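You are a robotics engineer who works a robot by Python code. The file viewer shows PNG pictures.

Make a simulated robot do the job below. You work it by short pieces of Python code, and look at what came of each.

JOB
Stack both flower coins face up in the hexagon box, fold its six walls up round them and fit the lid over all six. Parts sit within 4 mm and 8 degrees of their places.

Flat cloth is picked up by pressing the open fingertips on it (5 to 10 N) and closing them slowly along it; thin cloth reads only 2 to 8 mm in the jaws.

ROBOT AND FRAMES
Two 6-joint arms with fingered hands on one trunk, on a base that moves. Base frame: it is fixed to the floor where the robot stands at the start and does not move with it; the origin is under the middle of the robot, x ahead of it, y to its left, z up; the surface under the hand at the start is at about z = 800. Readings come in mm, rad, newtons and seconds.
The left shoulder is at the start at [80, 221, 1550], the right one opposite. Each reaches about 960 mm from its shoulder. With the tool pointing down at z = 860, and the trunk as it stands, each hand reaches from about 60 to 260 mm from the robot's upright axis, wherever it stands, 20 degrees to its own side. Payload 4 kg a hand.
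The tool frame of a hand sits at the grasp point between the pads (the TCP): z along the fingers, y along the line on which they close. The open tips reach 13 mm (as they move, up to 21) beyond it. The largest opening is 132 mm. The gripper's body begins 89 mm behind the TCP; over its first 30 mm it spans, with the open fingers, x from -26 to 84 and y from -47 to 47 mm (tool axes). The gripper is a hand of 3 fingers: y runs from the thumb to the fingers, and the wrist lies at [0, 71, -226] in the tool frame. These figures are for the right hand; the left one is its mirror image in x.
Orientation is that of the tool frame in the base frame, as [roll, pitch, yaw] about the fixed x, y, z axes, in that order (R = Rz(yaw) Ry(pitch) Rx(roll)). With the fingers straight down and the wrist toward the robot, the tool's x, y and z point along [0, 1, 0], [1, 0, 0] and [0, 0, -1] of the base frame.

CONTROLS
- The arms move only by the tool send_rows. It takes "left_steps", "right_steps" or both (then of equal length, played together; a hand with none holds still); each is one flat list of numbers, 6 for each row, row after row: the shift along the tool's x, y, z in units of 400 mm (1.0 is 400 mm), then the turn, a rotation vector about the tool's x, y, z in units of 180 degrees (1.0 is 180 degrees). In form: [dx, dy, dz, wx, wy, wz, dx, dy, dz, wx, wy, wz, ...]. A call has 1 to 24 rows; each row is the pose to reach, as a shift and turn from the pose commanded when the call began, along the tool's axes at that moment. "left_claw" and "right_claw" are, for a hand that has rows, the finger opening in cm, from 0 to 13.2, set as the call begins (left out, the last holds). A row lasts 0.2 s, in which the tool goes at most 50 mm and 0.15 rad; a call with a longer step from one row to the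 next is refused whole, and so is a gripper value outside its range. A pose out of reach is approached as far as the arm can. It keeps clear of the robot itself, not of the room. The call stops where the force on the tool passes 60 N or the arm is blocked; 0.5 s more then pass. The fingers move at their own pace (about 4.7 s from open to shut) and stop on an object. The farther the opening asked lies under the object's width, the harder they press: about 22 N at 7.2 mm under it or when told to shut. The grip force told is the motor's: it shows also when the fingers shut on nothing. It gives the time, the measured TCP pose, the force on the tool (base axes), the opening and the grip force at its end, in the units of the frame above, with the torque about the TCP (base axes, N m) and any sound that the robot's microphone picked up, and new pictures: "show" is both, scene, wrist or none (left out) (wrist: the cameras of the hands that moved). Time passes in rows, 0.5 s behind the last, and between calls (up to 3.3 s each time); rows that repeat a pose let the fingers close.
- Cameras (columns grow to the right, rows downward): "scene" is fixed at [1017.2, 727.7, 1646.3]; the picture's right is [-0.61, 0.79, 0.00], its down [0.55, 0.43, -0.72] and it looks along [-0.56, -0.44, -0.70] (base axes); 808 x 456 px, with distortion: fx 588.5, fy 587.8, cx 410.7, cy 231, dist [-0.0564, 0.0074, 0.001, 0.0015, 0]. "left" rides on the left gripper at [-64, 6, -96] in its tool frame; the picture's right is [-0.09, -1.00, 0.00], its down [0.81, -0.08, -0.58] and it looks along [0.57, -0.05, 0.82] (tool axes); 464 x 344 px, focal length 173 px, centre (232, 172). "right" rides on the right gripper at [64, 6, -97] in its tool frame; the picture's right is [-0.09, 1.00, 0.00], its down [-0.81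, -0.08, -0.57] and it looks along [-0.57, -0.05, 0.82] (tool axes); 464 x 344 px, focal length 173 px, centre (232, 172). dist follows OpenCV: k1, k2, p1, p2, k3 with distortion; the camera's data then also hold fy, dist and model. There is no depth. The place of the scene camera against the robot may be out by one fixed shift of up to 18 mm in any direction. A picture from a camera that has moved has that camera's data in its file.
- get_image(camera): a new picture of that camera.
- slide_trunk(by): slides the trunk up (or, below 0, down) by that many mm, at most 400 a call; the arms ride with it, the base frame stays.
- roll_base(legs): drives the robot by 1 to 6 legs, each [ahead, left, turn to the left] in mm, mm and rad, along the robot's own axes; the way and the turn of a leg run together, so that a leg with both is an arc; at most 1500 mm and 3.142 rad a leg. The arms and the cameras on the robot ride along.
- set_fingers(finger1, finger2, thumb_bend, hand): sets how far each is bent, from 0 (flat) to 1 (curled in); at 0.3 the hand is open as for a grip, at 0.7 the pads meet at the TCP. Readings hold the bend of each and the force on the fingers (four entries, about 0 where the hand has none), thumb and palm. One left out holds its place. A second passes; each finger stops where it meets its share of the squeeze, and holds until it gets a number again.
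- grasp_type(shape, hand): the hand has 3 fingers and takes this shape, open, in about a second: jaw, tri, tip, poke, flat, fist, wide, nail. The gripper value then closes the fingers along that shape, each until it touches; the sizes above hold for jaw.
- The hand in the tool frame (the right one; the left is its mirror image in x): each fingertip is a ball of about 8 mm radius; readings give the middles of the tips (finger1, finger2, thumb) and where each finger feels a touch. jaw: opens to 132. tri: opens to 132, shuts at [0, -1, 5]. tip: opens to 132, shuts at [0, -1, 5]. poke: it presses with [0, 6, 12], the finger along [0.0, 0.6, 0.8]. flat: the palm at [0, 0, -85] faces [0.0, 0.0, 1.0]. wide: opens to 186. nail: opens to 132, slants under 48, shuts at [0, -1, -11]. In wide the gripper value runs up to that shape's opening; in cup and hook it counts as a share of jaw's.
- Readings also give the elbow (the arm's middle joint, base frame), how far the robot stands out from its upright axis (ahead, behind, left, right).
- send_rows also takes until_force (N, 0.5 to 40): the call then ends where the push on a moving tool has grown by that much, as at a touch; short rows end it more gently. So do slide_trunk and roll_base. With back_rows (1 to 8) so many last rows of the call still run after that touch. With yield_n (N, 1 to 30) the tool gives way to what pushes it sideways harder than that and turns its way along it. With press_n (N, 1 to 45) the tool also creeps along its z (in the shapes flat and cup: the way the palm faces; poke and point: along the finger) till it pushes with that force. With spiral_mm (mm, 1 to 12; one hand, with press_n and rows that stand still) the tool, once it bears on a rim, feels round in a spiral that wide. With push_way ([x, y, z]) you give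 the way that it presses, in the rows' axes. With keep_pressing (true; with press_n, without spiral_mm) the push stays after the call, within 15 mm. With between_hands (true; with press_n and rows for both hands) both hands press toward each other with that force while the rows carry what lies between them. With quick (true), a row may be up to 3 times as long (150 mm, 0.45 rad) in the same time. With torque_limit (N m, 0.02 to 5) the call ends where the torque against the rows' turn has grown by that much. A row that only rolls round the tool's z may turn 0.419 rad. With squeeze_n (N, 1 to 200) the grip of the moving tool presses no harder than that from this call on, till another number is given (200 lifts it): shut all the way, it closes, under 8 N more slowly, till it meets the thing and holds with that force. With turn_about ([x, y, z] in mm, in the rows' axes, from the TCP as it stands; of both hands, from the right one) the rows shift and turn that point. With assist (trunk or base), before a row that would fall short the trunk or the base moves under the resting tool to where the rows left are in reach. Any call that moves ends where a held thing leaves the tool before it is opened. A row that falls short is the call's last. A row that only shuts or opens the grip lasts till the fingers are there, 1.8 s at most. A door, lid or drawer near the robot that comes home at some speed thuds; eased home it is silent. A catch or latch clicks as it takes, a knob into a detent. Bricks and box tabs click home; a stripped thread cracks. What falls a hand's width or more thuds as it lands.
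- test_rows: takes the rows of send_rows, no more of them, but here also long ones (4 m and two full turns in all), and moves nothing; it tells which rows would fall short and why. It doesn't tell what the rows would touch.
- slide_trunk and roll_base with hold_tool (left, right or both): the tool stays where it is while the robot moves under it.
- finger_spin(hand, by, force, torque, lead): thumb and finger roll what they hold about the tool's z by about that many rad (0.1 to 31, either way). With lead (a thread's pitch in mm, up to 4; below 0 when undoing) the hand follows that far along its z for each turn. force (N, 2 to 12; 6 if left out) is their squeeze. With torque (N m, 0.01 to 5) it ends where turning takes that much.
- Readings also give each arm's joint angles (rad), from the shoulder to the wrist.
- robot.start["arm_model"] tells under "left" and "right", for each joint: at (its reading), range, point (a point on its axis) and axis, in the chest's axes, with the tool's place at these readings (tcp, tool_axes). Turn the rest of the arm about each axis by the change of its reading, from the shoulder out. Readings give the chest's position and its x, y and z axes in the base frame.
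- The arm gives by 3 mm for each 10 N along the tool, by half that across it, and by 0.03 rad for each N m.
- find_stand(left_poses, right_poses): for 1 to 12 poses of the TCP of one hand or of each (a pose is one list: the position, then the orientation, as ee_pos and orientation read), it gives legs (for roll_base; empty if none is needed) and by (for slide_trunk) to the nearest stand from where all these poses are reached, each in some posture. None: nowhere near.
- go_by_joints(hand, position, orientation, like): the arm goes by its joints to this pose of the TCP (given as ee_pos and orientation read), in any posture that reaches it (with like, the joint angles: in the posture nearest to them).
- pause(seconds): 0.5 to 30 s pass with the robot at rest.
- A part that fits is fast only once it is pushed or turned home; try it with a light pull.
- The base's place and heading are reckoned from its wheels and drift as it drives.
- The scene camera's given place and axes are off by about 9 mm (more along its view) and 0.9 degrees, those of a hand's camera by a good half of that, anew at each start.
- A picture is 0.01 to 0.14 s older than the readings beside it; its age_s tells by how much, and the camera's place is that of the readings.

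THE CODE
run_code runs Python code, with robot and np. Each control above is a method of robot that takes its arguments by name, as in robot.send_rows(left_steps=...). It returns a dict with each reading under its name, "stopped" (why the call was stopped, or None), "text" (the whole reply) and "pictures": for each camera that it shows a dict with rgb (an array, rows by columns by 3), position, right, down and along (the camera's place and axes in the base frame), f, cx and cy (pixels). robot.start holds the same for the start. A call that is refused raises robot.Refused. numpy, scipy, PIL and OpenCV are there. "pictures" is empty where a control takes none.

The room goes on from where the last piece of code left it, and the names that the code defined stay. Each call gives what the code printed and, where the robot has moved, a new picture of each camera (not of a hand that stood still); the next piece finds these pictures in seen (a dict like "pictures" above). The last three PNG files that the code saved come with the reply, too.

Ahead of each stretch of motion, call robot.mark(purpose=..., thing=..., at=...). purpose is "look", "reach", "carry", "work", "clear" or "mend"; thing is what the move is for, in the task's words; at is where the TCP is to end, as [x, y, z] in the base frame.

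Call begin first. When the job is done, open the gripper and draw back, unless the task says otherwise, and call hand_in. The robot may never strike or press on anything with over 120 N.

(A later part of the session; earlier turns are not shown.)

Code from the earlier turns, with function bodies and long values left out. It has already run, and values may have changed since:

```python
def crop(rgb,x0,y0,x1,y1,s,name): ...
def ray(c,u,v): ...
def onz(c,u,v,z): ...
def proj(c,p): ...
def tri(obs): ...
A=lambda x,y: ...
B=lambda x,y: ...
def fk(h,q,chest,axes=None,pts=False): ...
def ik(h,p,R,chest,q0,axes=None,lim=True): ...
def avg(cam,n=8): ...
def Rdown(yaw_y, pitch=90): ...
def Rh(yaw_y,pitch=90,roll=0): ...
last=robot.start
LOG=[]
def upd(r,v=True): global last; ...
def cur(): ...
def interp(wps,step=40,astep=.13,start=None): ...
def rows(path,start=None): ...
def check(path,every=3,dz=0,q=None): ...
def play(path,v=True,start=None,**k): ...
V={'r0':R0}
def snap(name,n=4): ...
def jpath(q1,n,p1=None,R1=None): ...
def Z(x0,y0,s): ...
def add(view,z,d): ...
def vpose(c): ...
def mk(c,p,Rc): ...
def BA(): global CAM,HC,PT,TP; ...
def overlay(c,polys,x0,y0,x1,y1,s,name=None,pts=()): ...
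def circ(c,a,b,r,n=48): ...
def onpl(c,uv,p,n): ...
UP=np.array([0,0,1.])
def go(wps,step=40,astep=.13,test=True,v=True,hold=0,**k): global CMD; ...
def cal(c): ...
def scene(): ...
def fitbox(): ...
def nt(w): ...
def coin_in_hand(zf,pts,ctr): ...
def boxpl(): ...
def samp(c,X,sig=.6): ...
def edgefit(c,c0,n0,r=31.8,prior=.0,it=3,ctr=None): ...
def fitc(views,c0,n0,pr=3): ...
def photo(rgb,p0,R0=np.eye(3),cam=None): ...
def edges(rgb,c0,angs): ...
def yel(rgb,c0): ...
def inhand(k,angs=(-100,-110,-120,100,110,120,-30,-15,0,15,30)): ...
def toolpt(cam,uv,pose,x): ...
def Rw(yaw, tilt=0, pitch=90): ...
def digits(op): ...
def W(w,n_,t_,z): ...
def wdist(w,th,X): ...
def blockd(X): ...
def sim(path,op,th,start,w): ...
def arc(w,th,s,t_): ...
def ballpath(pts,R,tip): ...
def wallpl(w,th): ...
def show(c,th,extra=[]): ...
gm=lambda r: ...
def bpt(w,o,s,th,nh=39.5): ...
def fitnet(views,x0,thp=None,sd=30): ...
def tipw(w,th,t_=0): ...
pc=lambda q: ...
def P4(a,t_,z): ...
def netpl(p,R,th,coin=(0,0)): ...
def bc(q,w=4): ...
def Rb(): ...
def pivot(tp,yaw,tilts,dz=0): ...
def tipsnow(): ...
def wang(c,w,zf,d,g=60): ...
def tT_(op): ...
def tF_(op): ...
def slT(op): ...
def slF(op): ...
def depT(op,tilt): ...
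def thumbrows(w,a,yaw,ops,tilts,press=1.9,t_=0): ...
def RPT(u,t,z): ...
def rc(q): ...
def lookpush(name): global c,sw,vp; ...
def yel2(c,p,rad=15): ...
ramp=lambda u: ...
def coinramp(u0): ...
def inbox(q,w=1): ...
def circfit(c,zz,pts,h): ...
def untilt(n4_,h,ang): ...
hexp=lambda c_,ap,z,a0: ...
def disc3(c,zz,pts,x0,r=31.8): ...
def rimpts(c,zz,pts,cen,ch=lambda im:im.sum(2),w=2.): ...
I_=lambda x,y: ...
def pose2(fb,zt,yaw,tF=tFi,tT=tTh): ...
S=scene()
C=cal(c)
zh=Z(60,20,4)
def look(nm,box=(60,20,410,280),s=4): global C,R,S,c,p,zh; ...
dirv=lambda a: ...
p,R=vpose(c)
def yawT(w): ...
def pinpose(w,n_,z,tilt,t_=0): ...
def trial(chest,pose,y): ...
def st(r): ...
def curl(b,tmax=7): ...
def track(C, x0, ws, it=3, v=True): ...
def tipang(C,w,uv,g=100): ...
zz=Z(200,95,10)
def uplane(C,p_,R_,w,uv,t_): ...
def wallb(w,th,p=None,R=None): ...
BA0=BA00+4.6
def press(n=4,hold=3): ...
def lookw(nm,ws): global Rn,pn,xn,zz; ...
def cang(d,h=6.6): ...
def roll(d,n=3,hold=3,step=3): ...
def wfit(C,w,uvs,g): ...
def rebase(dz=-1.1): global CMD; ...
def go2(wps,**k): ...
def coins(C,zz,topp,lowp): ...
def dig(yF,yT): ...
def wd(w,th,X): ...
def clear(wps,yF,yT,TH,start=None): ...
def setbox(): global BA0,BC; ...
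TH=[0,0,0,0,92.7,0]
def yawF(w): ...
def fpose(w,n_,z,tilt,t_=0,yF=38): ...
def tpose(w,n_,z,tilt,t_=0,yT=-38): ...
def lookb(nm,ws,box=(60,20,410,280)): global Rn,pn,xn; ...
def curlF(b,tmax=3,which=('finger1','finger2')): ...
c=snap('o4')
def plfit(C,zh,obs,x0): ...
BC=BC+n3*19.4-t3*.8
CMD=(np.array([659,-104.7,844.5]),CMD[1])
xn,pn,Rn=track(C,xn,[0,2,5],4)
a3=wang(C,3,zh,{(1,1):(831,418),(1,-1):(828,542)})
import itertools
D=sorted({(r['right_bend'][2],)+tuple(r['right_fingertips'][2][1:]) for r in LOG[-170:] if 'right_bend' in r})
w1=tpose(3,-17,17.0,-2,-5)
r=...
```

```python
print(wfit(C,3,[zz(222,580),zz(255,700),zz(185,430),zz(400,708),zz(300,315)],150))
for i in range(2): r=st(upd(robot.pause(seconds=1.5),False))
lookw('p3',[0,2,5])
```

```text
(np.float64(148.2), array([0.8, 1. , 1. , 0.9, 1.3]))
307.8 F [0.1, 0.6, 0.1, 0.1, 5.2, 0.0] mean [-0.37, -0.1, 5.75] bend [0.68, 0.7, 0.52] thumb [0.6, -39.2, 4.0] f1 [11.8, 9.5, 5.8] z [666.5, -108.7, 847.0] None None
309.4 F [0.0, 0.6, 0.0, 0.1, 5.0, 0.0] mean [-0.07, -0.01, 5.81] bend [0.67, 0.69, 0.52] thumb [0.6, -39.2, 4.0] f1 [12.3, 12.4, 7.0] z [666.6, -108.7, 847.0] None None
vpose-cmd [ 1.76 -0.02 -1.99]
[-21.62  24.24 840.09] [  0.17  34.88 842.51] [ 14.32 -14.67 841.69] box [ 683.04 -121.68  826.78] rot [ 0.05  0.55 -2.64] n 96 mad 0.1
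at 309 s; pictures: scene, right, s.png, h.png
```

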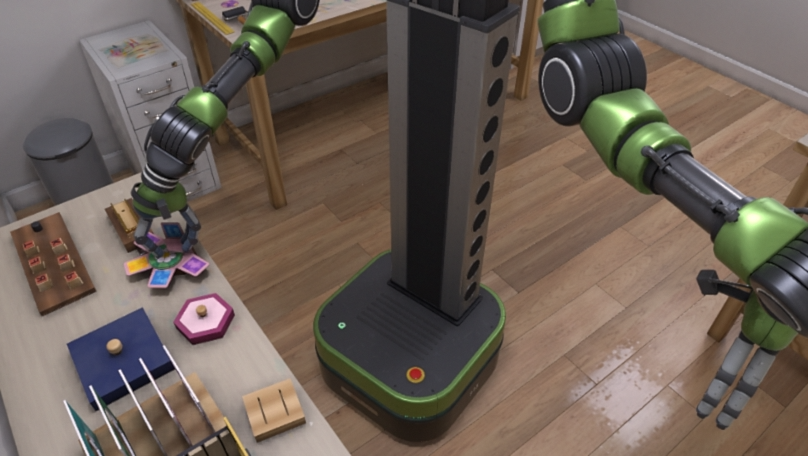

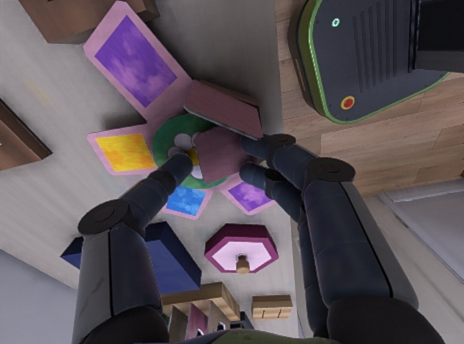

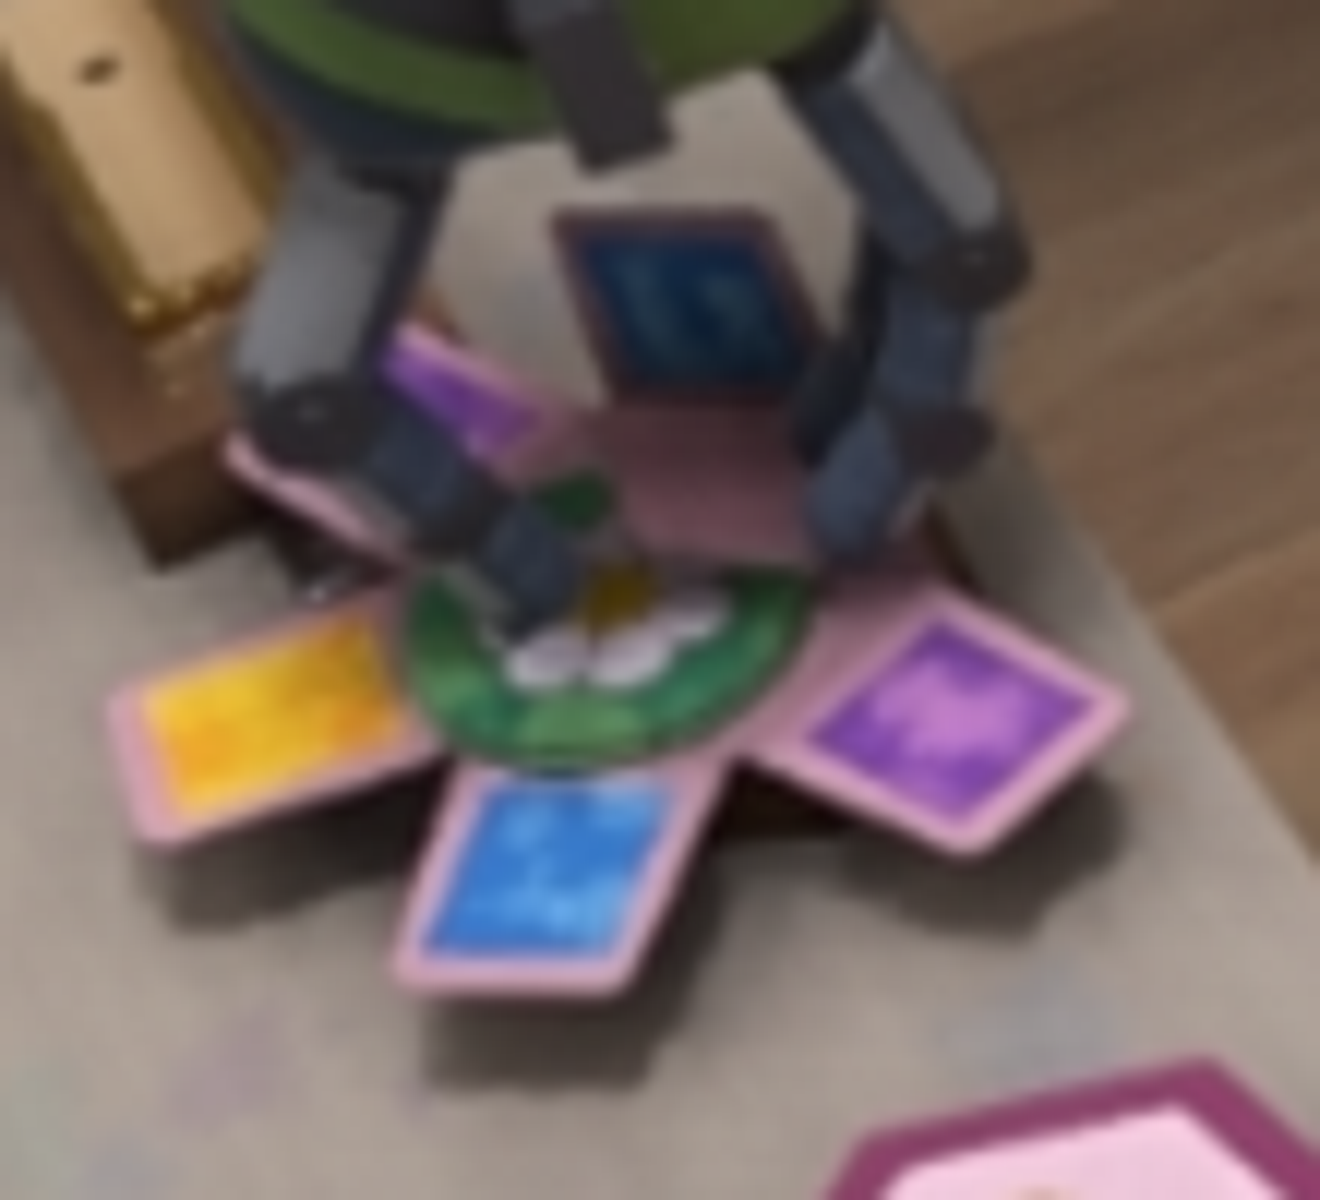

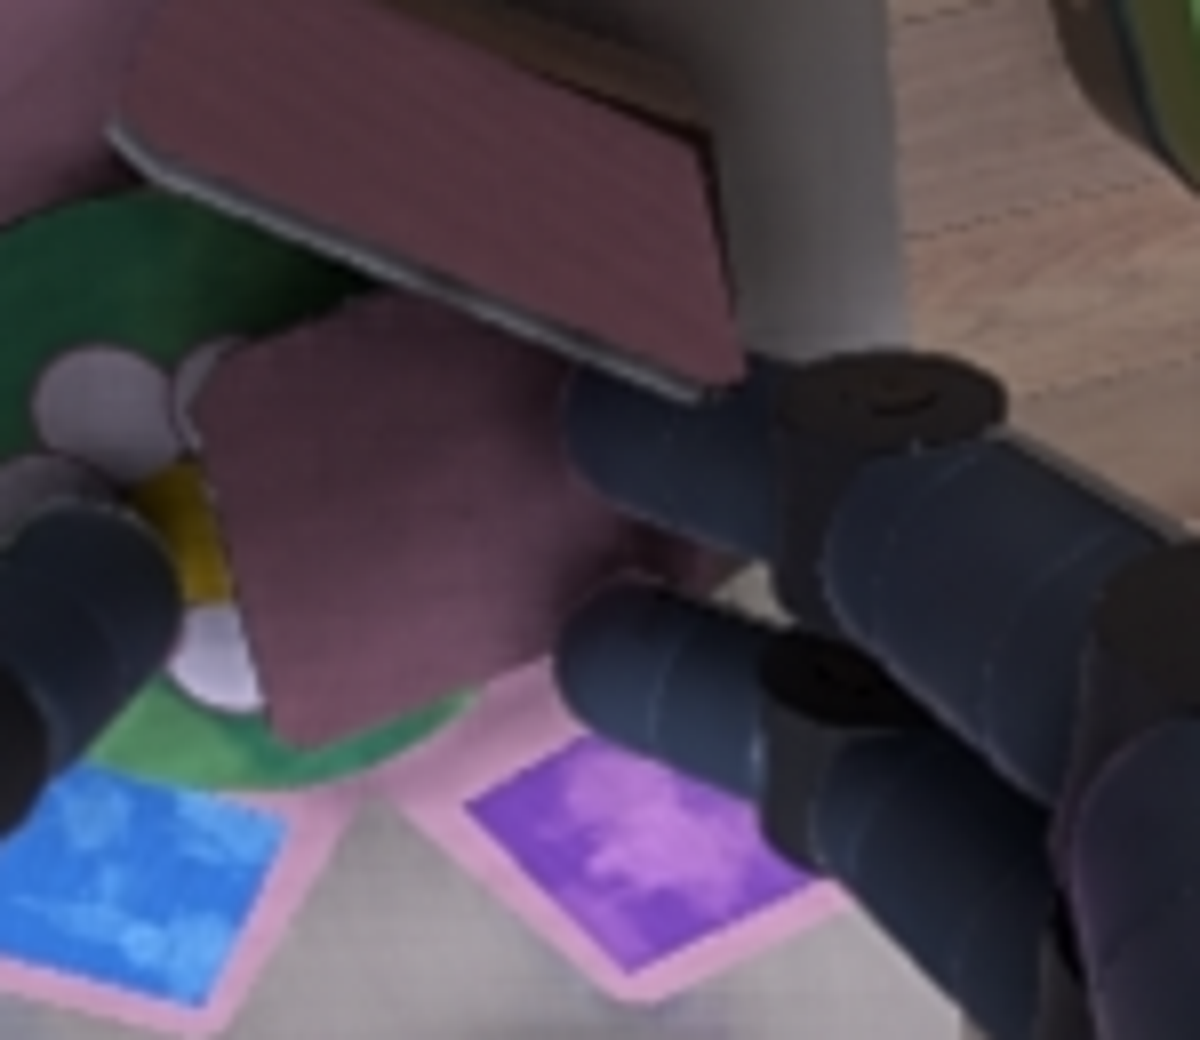

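```python
tC=np.array([0,-39.2,12.])
r=roll(3,5,hold=2)
r=st(upd(robot.set_fingers(finger1=.71,finger2=.71,hand='right'),False))
lookw('p4',[0,2,5])
for tp in c['tips']:print(bc(p+R@tp,3))
```

```text
read-cmd [ 1.91  1.52 -2.12] [-0.06  0.02 -0.01]
310.6 F [0.8, 0.0, 0.0, 0.1, 1.6, 0.0] mean [-0.1, 0.04, 3.49] bend [0.69, 0.67, 0.52] thumb [0.1, -38.8, 5.4] f1 [12.4, 9.3, 4.7] z [666.1, -106.6, 844.6] 5 None
312.1 F [0.6, 0.0, 0.0, 0.0, 2.5, 0.1] mean [-0.69, 0.45, 3.17] bend [0.71, 0.72, 0.52] thumb [0.1, -39.0, 4.1] f1 [11.7, 6.1, 4.5] z [664.7, -107.1, 844.5] None None
vpose-cmd [ 0.52  0.28 -2.55]
[-18.97  20.37 839.59] [  1.85  31.11 839.85] [ 13.6  -12.89 840.85] box [ 683.26 -121.81  826.1 ] rot [ 0.01  0.62 -2.51] n 94 mad 0.09
[ 27.13   6.24 839.59]
[ 26.02 -17.16 839.85]
[-17.96  -5.34 840.85]
at 312 s; pictures: scene, right, s.png, h.png
```

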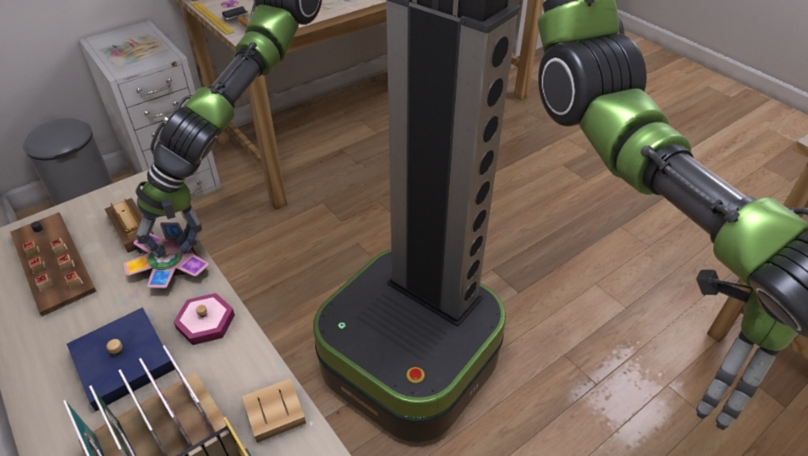

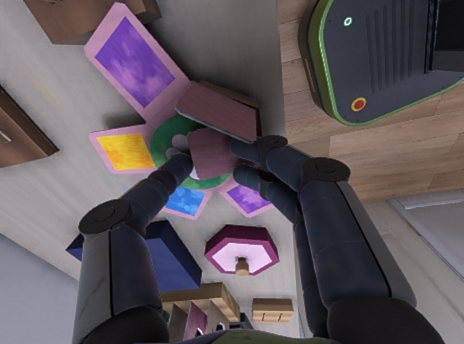

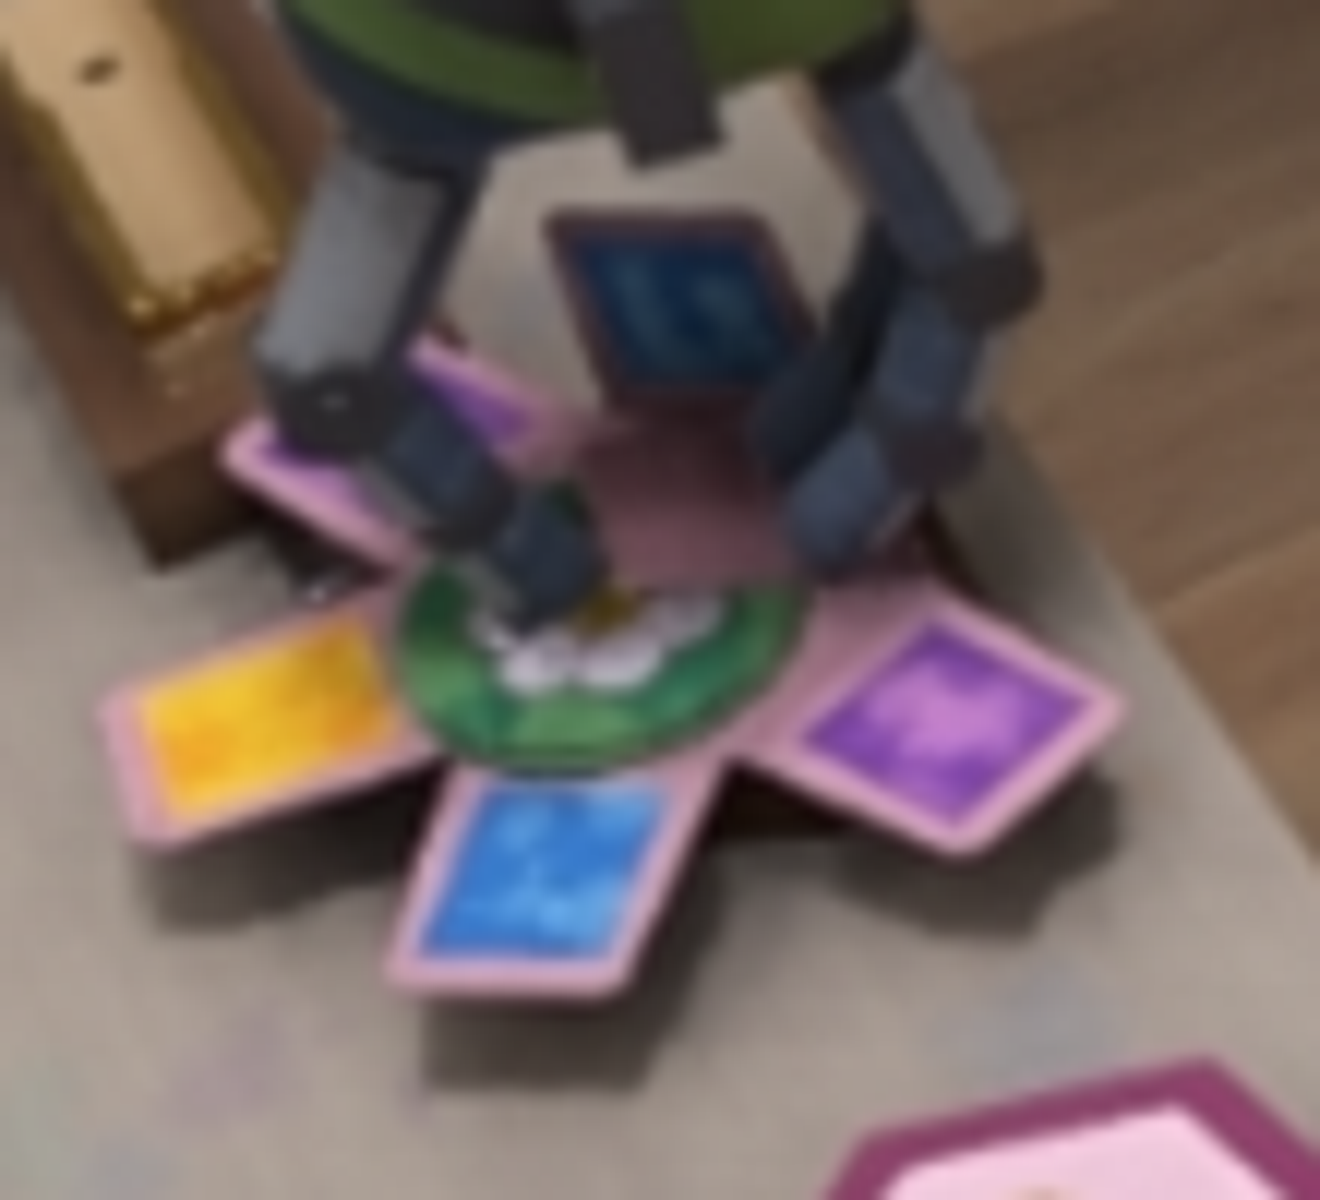

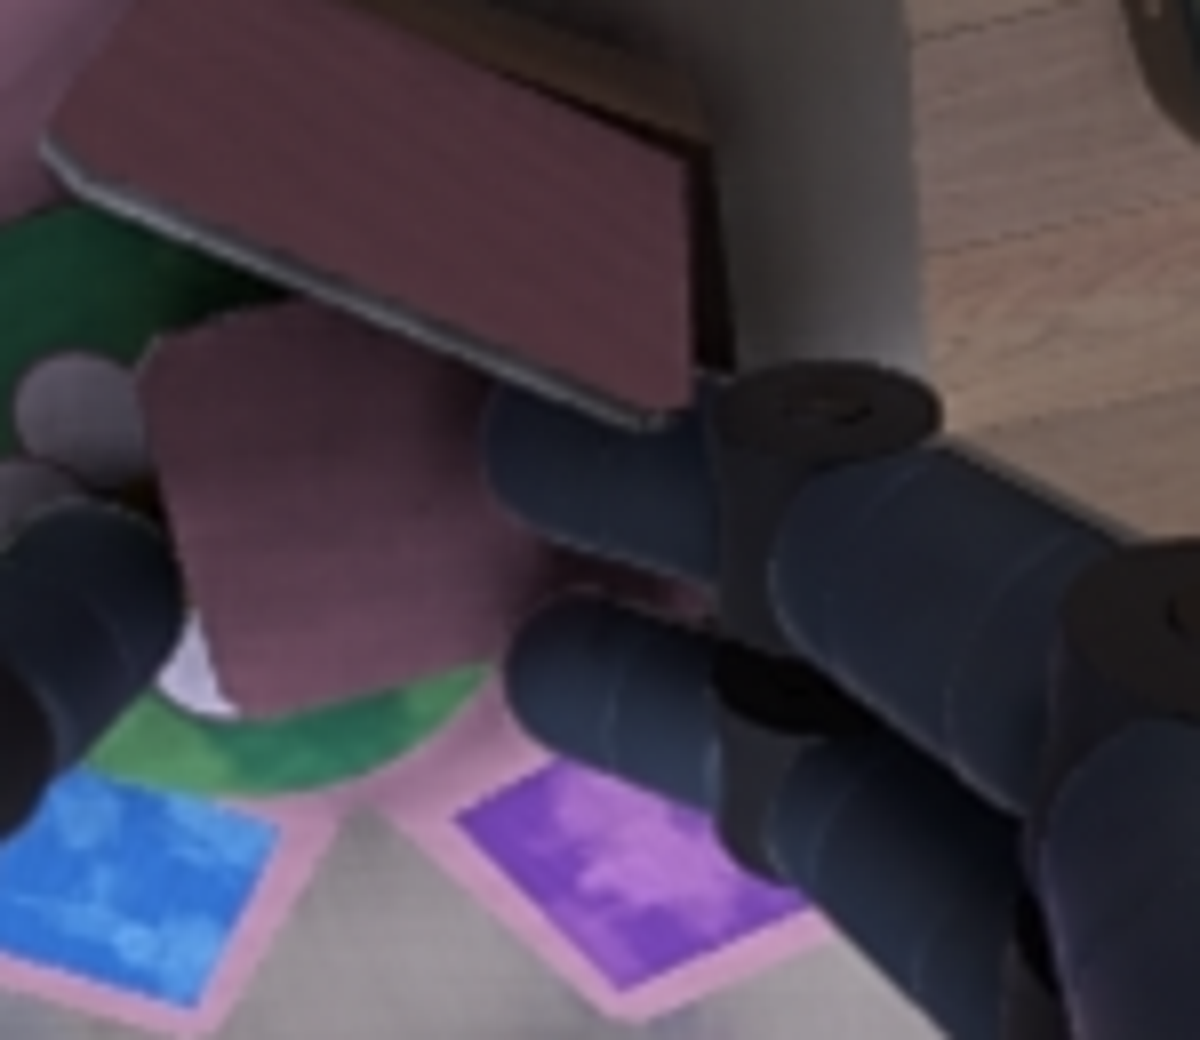

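```python
print(wfit(C,3,[zz(165,500),zz(220,680),zz(143,400),zz(400,688),zz(240,318)],150))
r=st(upd(robot.pause(seconds=4.5),False))
r=st(upd(robot.set_fingers(finger1=.50,finger2=.50,hand='right'),False))
xn[9]=92
lookw('p5',[0,2,5])
```

```text
(np.float64(152.8), array([1.6, 2.1, 1.5, 1.6, 1.5]))
316.6 F [0.1, 0.6, 0.1, 0.0, 2.5, 0.1] mean [-0.64, 0.16, 3.16] bend [0.71, 0.71, 0.52] thumb [0.7, -39.9, 5.5] f1 [11.7, 6.1, 4.5] z [664.8, -107.1, 844.5] None None
318.1 F [0.0, 0.0, 0.1, 0.1, 2.6, 0.0] mean [-0.2, 0.1, 2.72] bend [0.5, 0.51, 0.52] thumb [0.7, -39.9, 5.5] f1 [11.4, 41.3, 5.3] z [664.9, -107.1, 844.4] None None
vpose-cmd [ 0.65  0.28 -2.59]
[-36.19  50.91 838.03] [-14.15  60.74 838.12] [ 13.64 -14.07 839.44] box [ 683.55 -121.97  826.06] rot [ 0.05  0.62 -2.48] n 105 mad 0.08
at 318 s; pictures: scene, right, s.png, h.png
```

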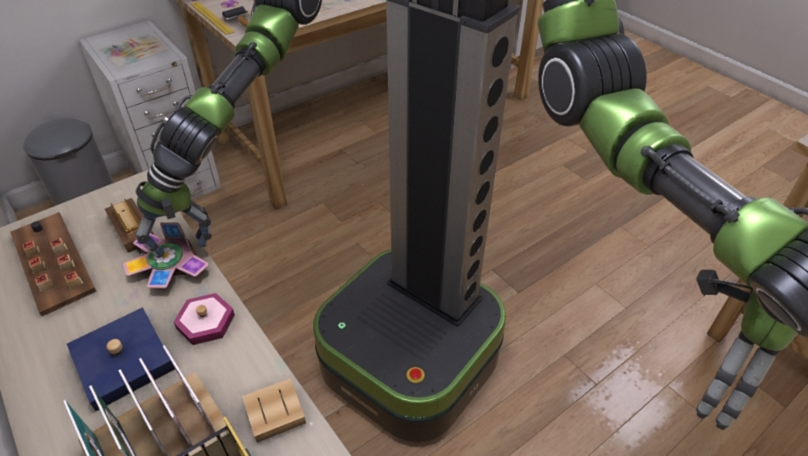

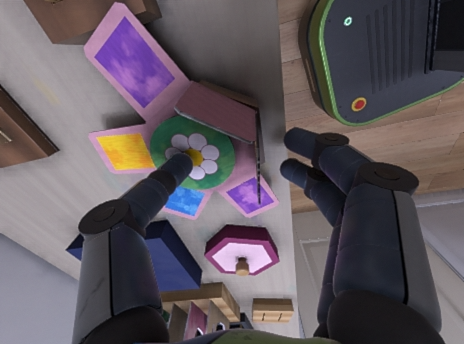

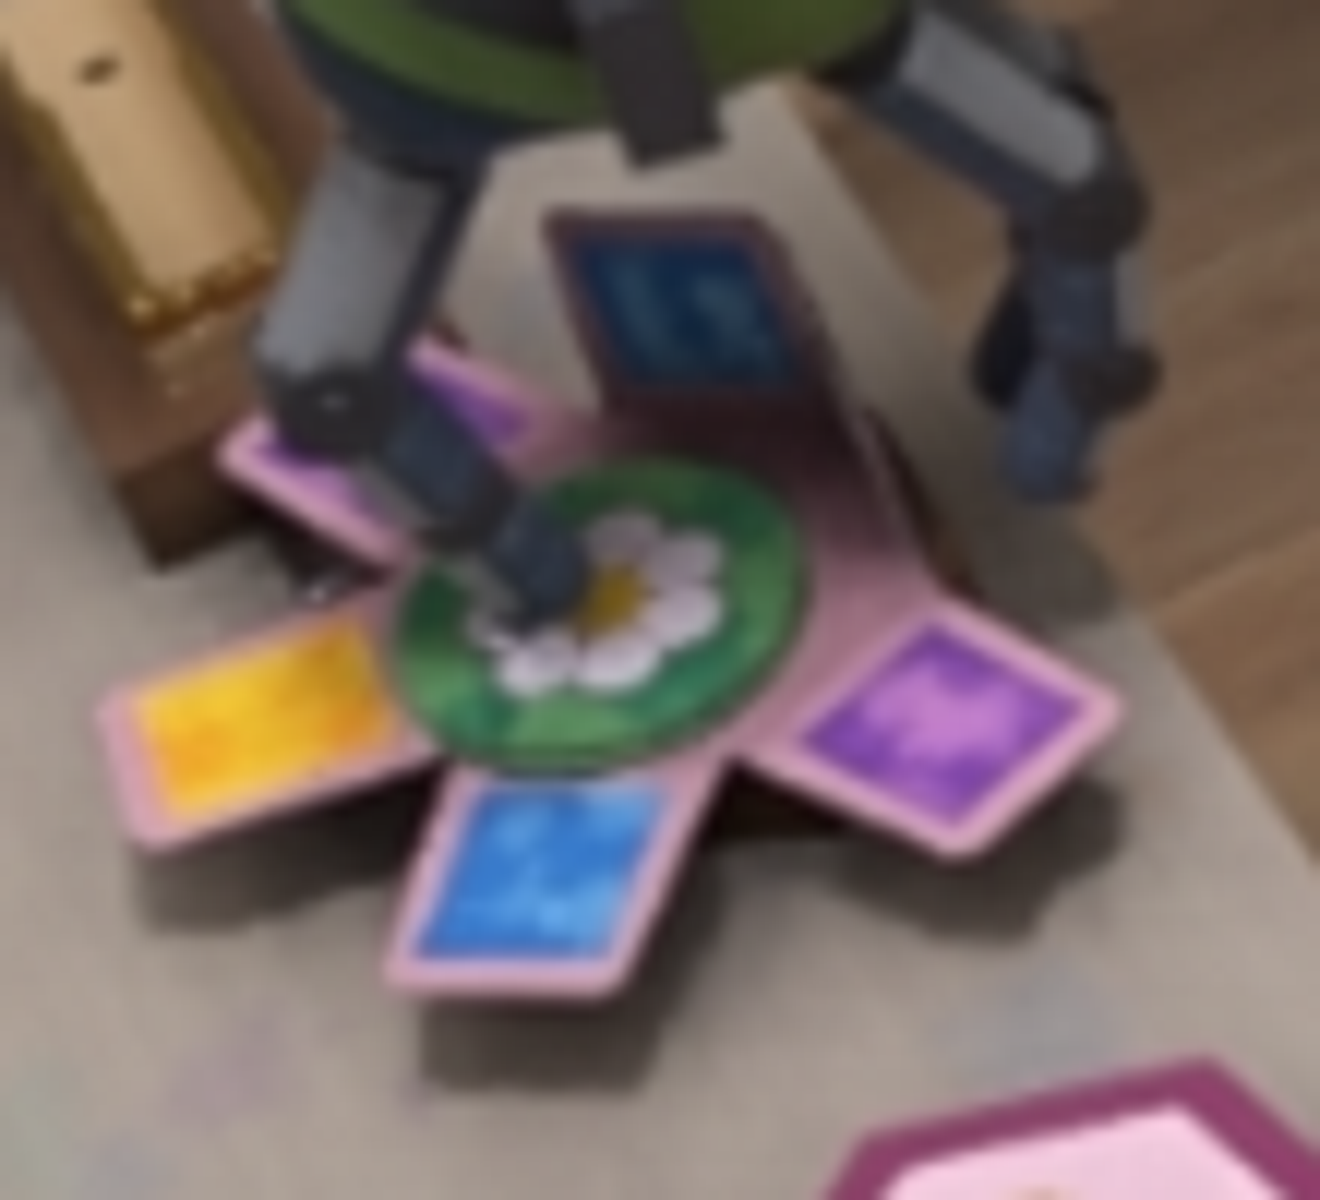

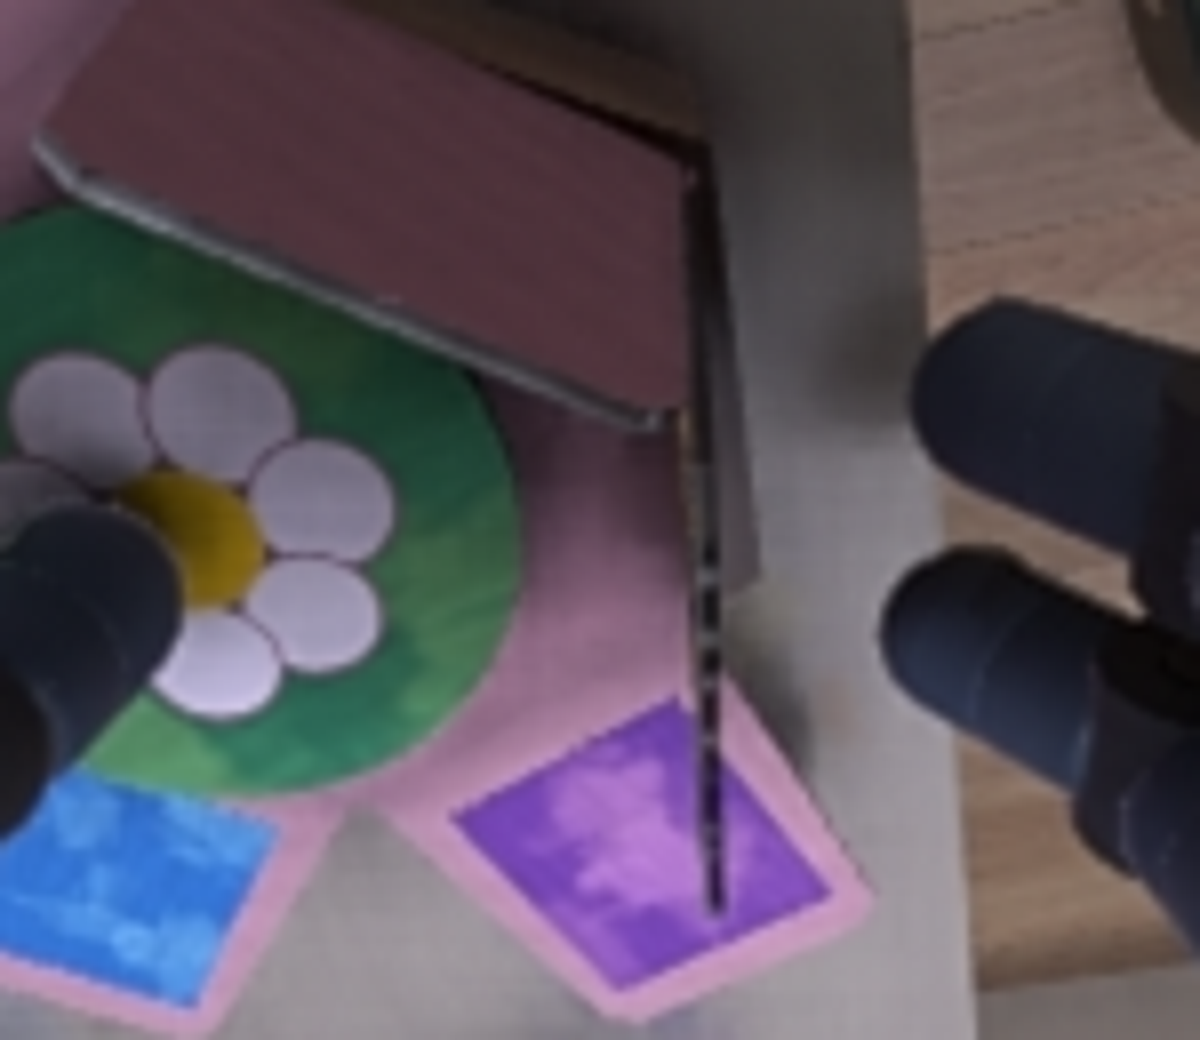

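```python
print(tipang(C,3,zz(712,750),92),tipang(C,4,zz(330,296),92))
xn[9]=TH[3]=tipang(C,3,zz(712,750),92)
print(circfit(C,zz,[(40,216),(480,385),(522,540),(480,685),(380,768),(250,795)],6))
C0=cal(V['p0']);z3=Z(0,0,3)
b0=onz(C0,*z3(473,668),800.7);b1=onz(C0,*z3(584,812),800.7);b2=onz(C0,*z3(200,720),800.7);print('blue',b0,b1,b2)
for h in(825,830,835,840):print(h,onz(C0,*z3(584,861),h),onz(C0,*z3(154,779),h))
print('board',onz(C0,*z3(121,467),800.7),onz(C0,*z3(0,348),800.7))
print({k:v for k,v in PT.items()})
crop(V['n4']['rgb'],0,0,464,344,3,'a.png')
crop(S['rgb'],0,170,330,456,4,'s.png')
```

```text
92.0 91.3
(array([ 9.26, -5.5 ]), array([-0.32,  0.26, -0.35, -0.03,  0.17, -0.32]))
blue [797.92 -47.1  800.7 ] [833.5   81.95 800.7 ] [920.14 -85.54 800.7 ]
825 [833.05  85.92 825.  ] [925.31 -83.71 825.  ]
830 [825.25  76.12 830.  ] [913.9  -86.86 830.  ]
835 [817.45  66.33 835.  ] [902.5  -90.01 835.  ]
840 [809.65  56.54 840.  ] [891.09 -93.17 840.  ]
board [ 820.36 -176.2   800.7 ] [ 810.01 -212.58  800.7 ]
{'B1': array([760.77, -73.59, 826.8 ]), 'B2': array([733.82, -95.89, 826.44]), 'B3': array([714.58, -72.88, 826.83]), 'B4': array([741.78, -50.8 , 827.15]), 'N1': array([618.57, -71.2 , 826.53]), 'N2': array([607.99, -99.14, 826.36]), 'P1': array([690.56, -31.61, 827.02]), 'P2': array([696.79, -66.26, 827.06]), 'P3': array([666.95, -71.54, 826.34]), 'P4': array([661.27, -36.92, 826.96]), 'Q1': array([ 687.94, -195.41,  825.25]), 'Q2': array([ 717.33, -190.38,  825.68]), 'Q3': array([ 711.48, -155.69,  825.99]), 'Q4': array([ 681.8 , -160.77,  825.5 ]), 'Y1': array([ 759.55, -155.42,  826.42]), 'Y2': array([ 770.05, -127.26,  826.14]), 'Y3': array([ 736.8 , -114.77,  826.07]), 'Y4': array([ 726.54, -143.11,  826.82]), 'bnlt': array([832.57,  80.17, 824.02]), 'bnrt':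 array([794.36, -49.03, 826.97]), 'c1': array([766.19, 279.24, 843.5 ]), 'hole': array([ 672.55, -292.9 ,  834.91]), 'k1': array([ 724.27, -216.04,  823.65]), 'k2': array([ 667.39, -200.87,  823.92]), 'knl': array([890.66, 430.09, 820.16]), 'knlb': array([890.81, 430.45, 804.3 ]), 'l0': array([731.92,   2.93, 821.06]), 'l1': array([697.35,  26.27, 820.39]), 'l2': array([702.  ,  65.95, 820.52]), 'l3': array([739.22,  85.54, 822.01]), 'l4': array([772.13,  60.11, 820.39]), 'l5': array([768.11,  19.1 , 820.53]), 'ps': array([862.71, 345.96, 801.22]), 'rnlb': array([756.03, 319.87, 801.37]), 'rnlt': array([755.95, 320.05, 821.84]), 'rnrb': array([735.82, 250.1 , 801.68]), 'rnrt': array([735.86, 250.18, 821.85]), 'sl': array([770.38, 302.36, 824.94]), 'sr': array([756.03, 258.24, 827.38]), 'wnrt': array([819.3 , 130.83, 826.27]), 'ws': array([760.86, 327.29, 799.78])}
at 318 s; pictures: a.png, s.png
```

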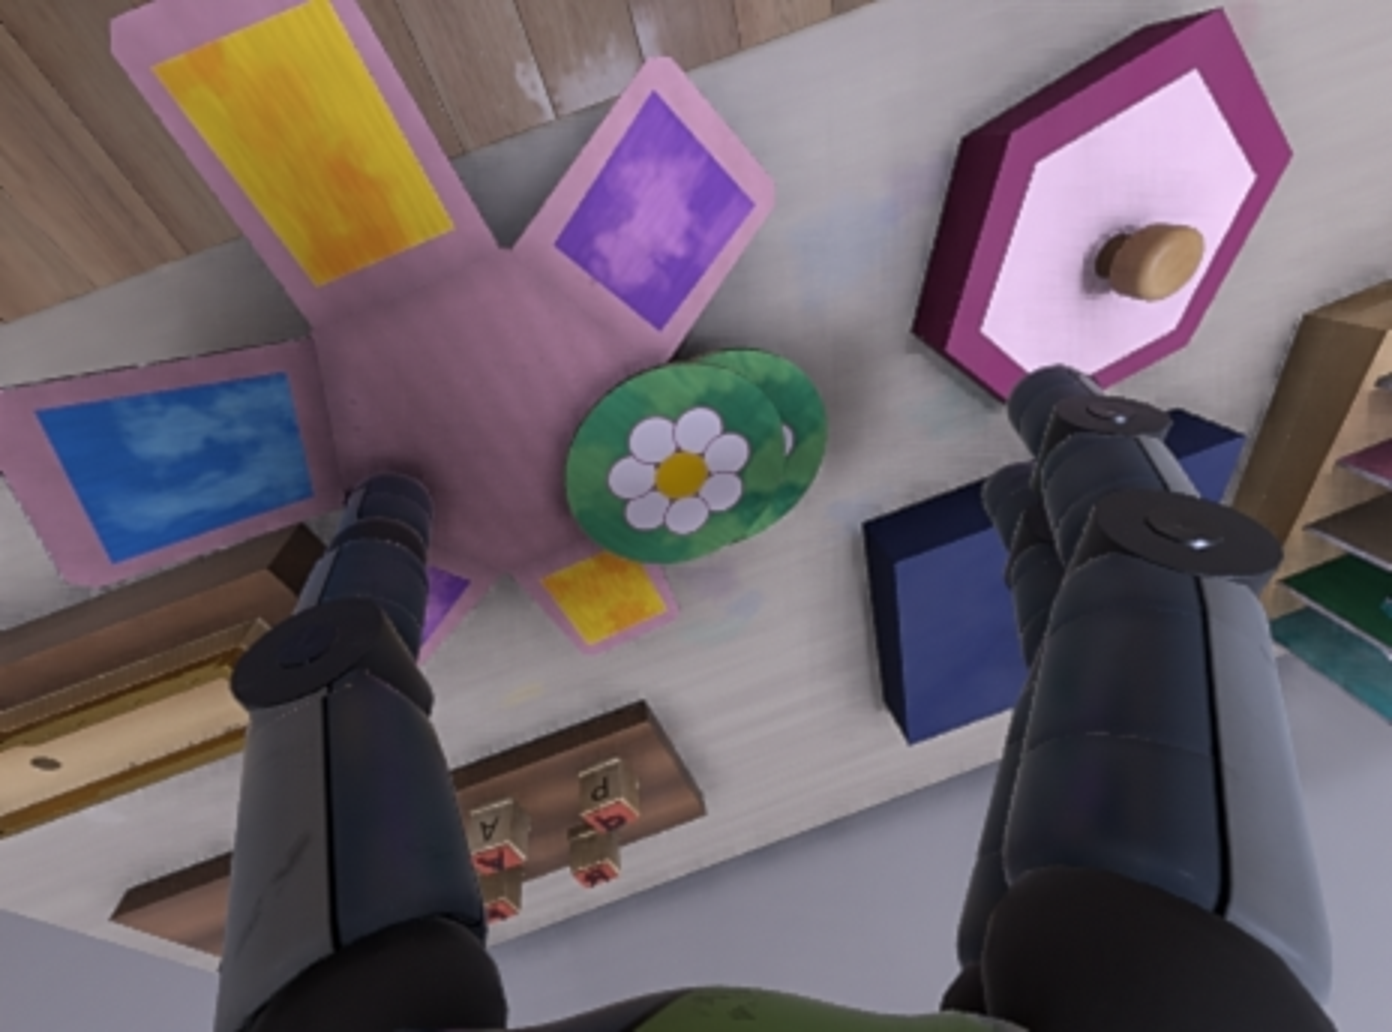

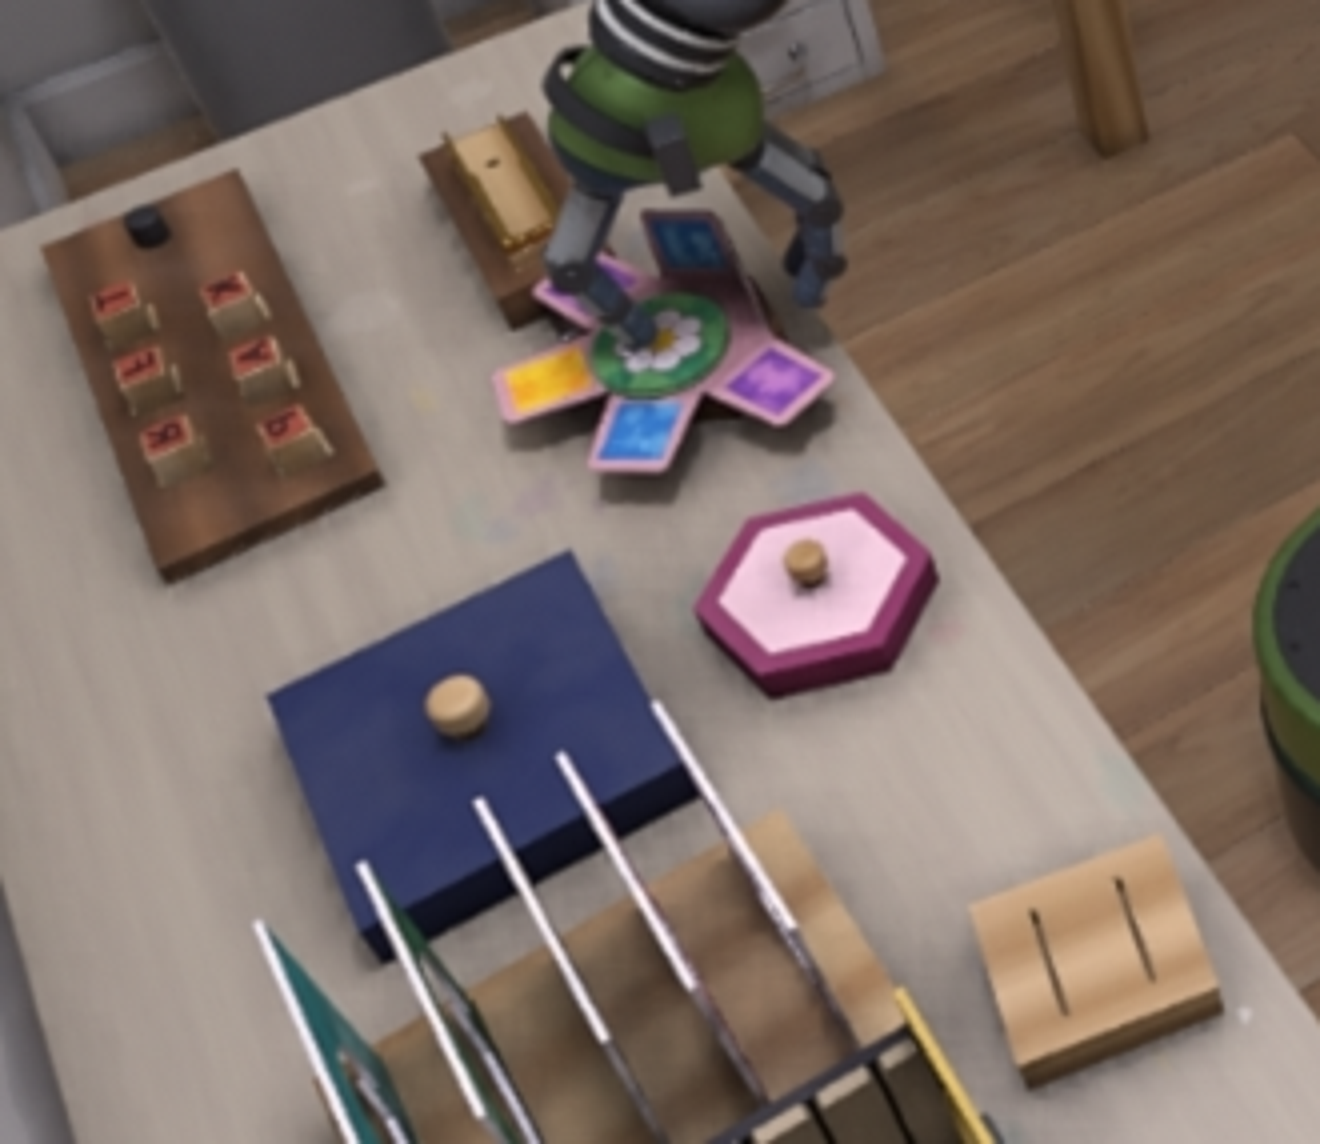

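```python
setbox();BC[2]=pn[2];rebase(0);TH[4]=xn[10]=91.5
w1=tpose(3,-53,18.5,0,-6,-59);w2=tpose(3,-53,10.5,0,-6,-59)
robot.mark(purpose='reach',thing='flower coins',at=w2[0].tolist())
r=st(go2([(CMD[0]+UP*4.5,None)]))
r=st(go([w1+(2.5,),w2+(4,)],v=False,right_claw=10.0))
def rel(w,tips=None):
    for tp in (c['tips'] if tips is None else tips): print('tip',np.array(tp),inbox(p+R@np.array(tp),w))
lookb('p6',[1,2,5]);rel(0,[(0,-59,4.1)])
```

```text
read-cmd [-0.33 -1.56 -0.63] [ 0.13 -0.04  0.  ]
318.8 F [0.0, 0.0, 0.1, 0.0, 0.0, 0.0] mean None bend [0.5, 0.51, 0.52] thumb [0.7, -39.9, 5.5] f1 [11.4, 41.3, 5.3] z [664.5, -109.4, 848.0] None None
  read-cmd [-1.04 -0.29  0.64] [ 0.28 -0.22 -0.21]
321.1 F [0.0, 0.0, 0.0, 0.1, 0.0, 0.0] mean None bend [0.4, 0.4, 0.39] thumb [0.3, -59.2, 5.4] f1 [11.2, 58.4, 5.2] z [679.3, -114.4, 841.3] None None
vpose-cmd [-1.21 -0.21 -0.12]
[-37.6   53.89 835.23] [-17.25  64.62 836.14] [ 30.27 -42.76 835.21] box [ 683.51 -121.68  826.63] rot [-0.04  0.26 -2.53] n 105 mad 0.1
tip [  0.  -59.    4.1] [52.07  4.9  10.1 ]
at 321 s; pictures: scene, right, s.png, h.png
```

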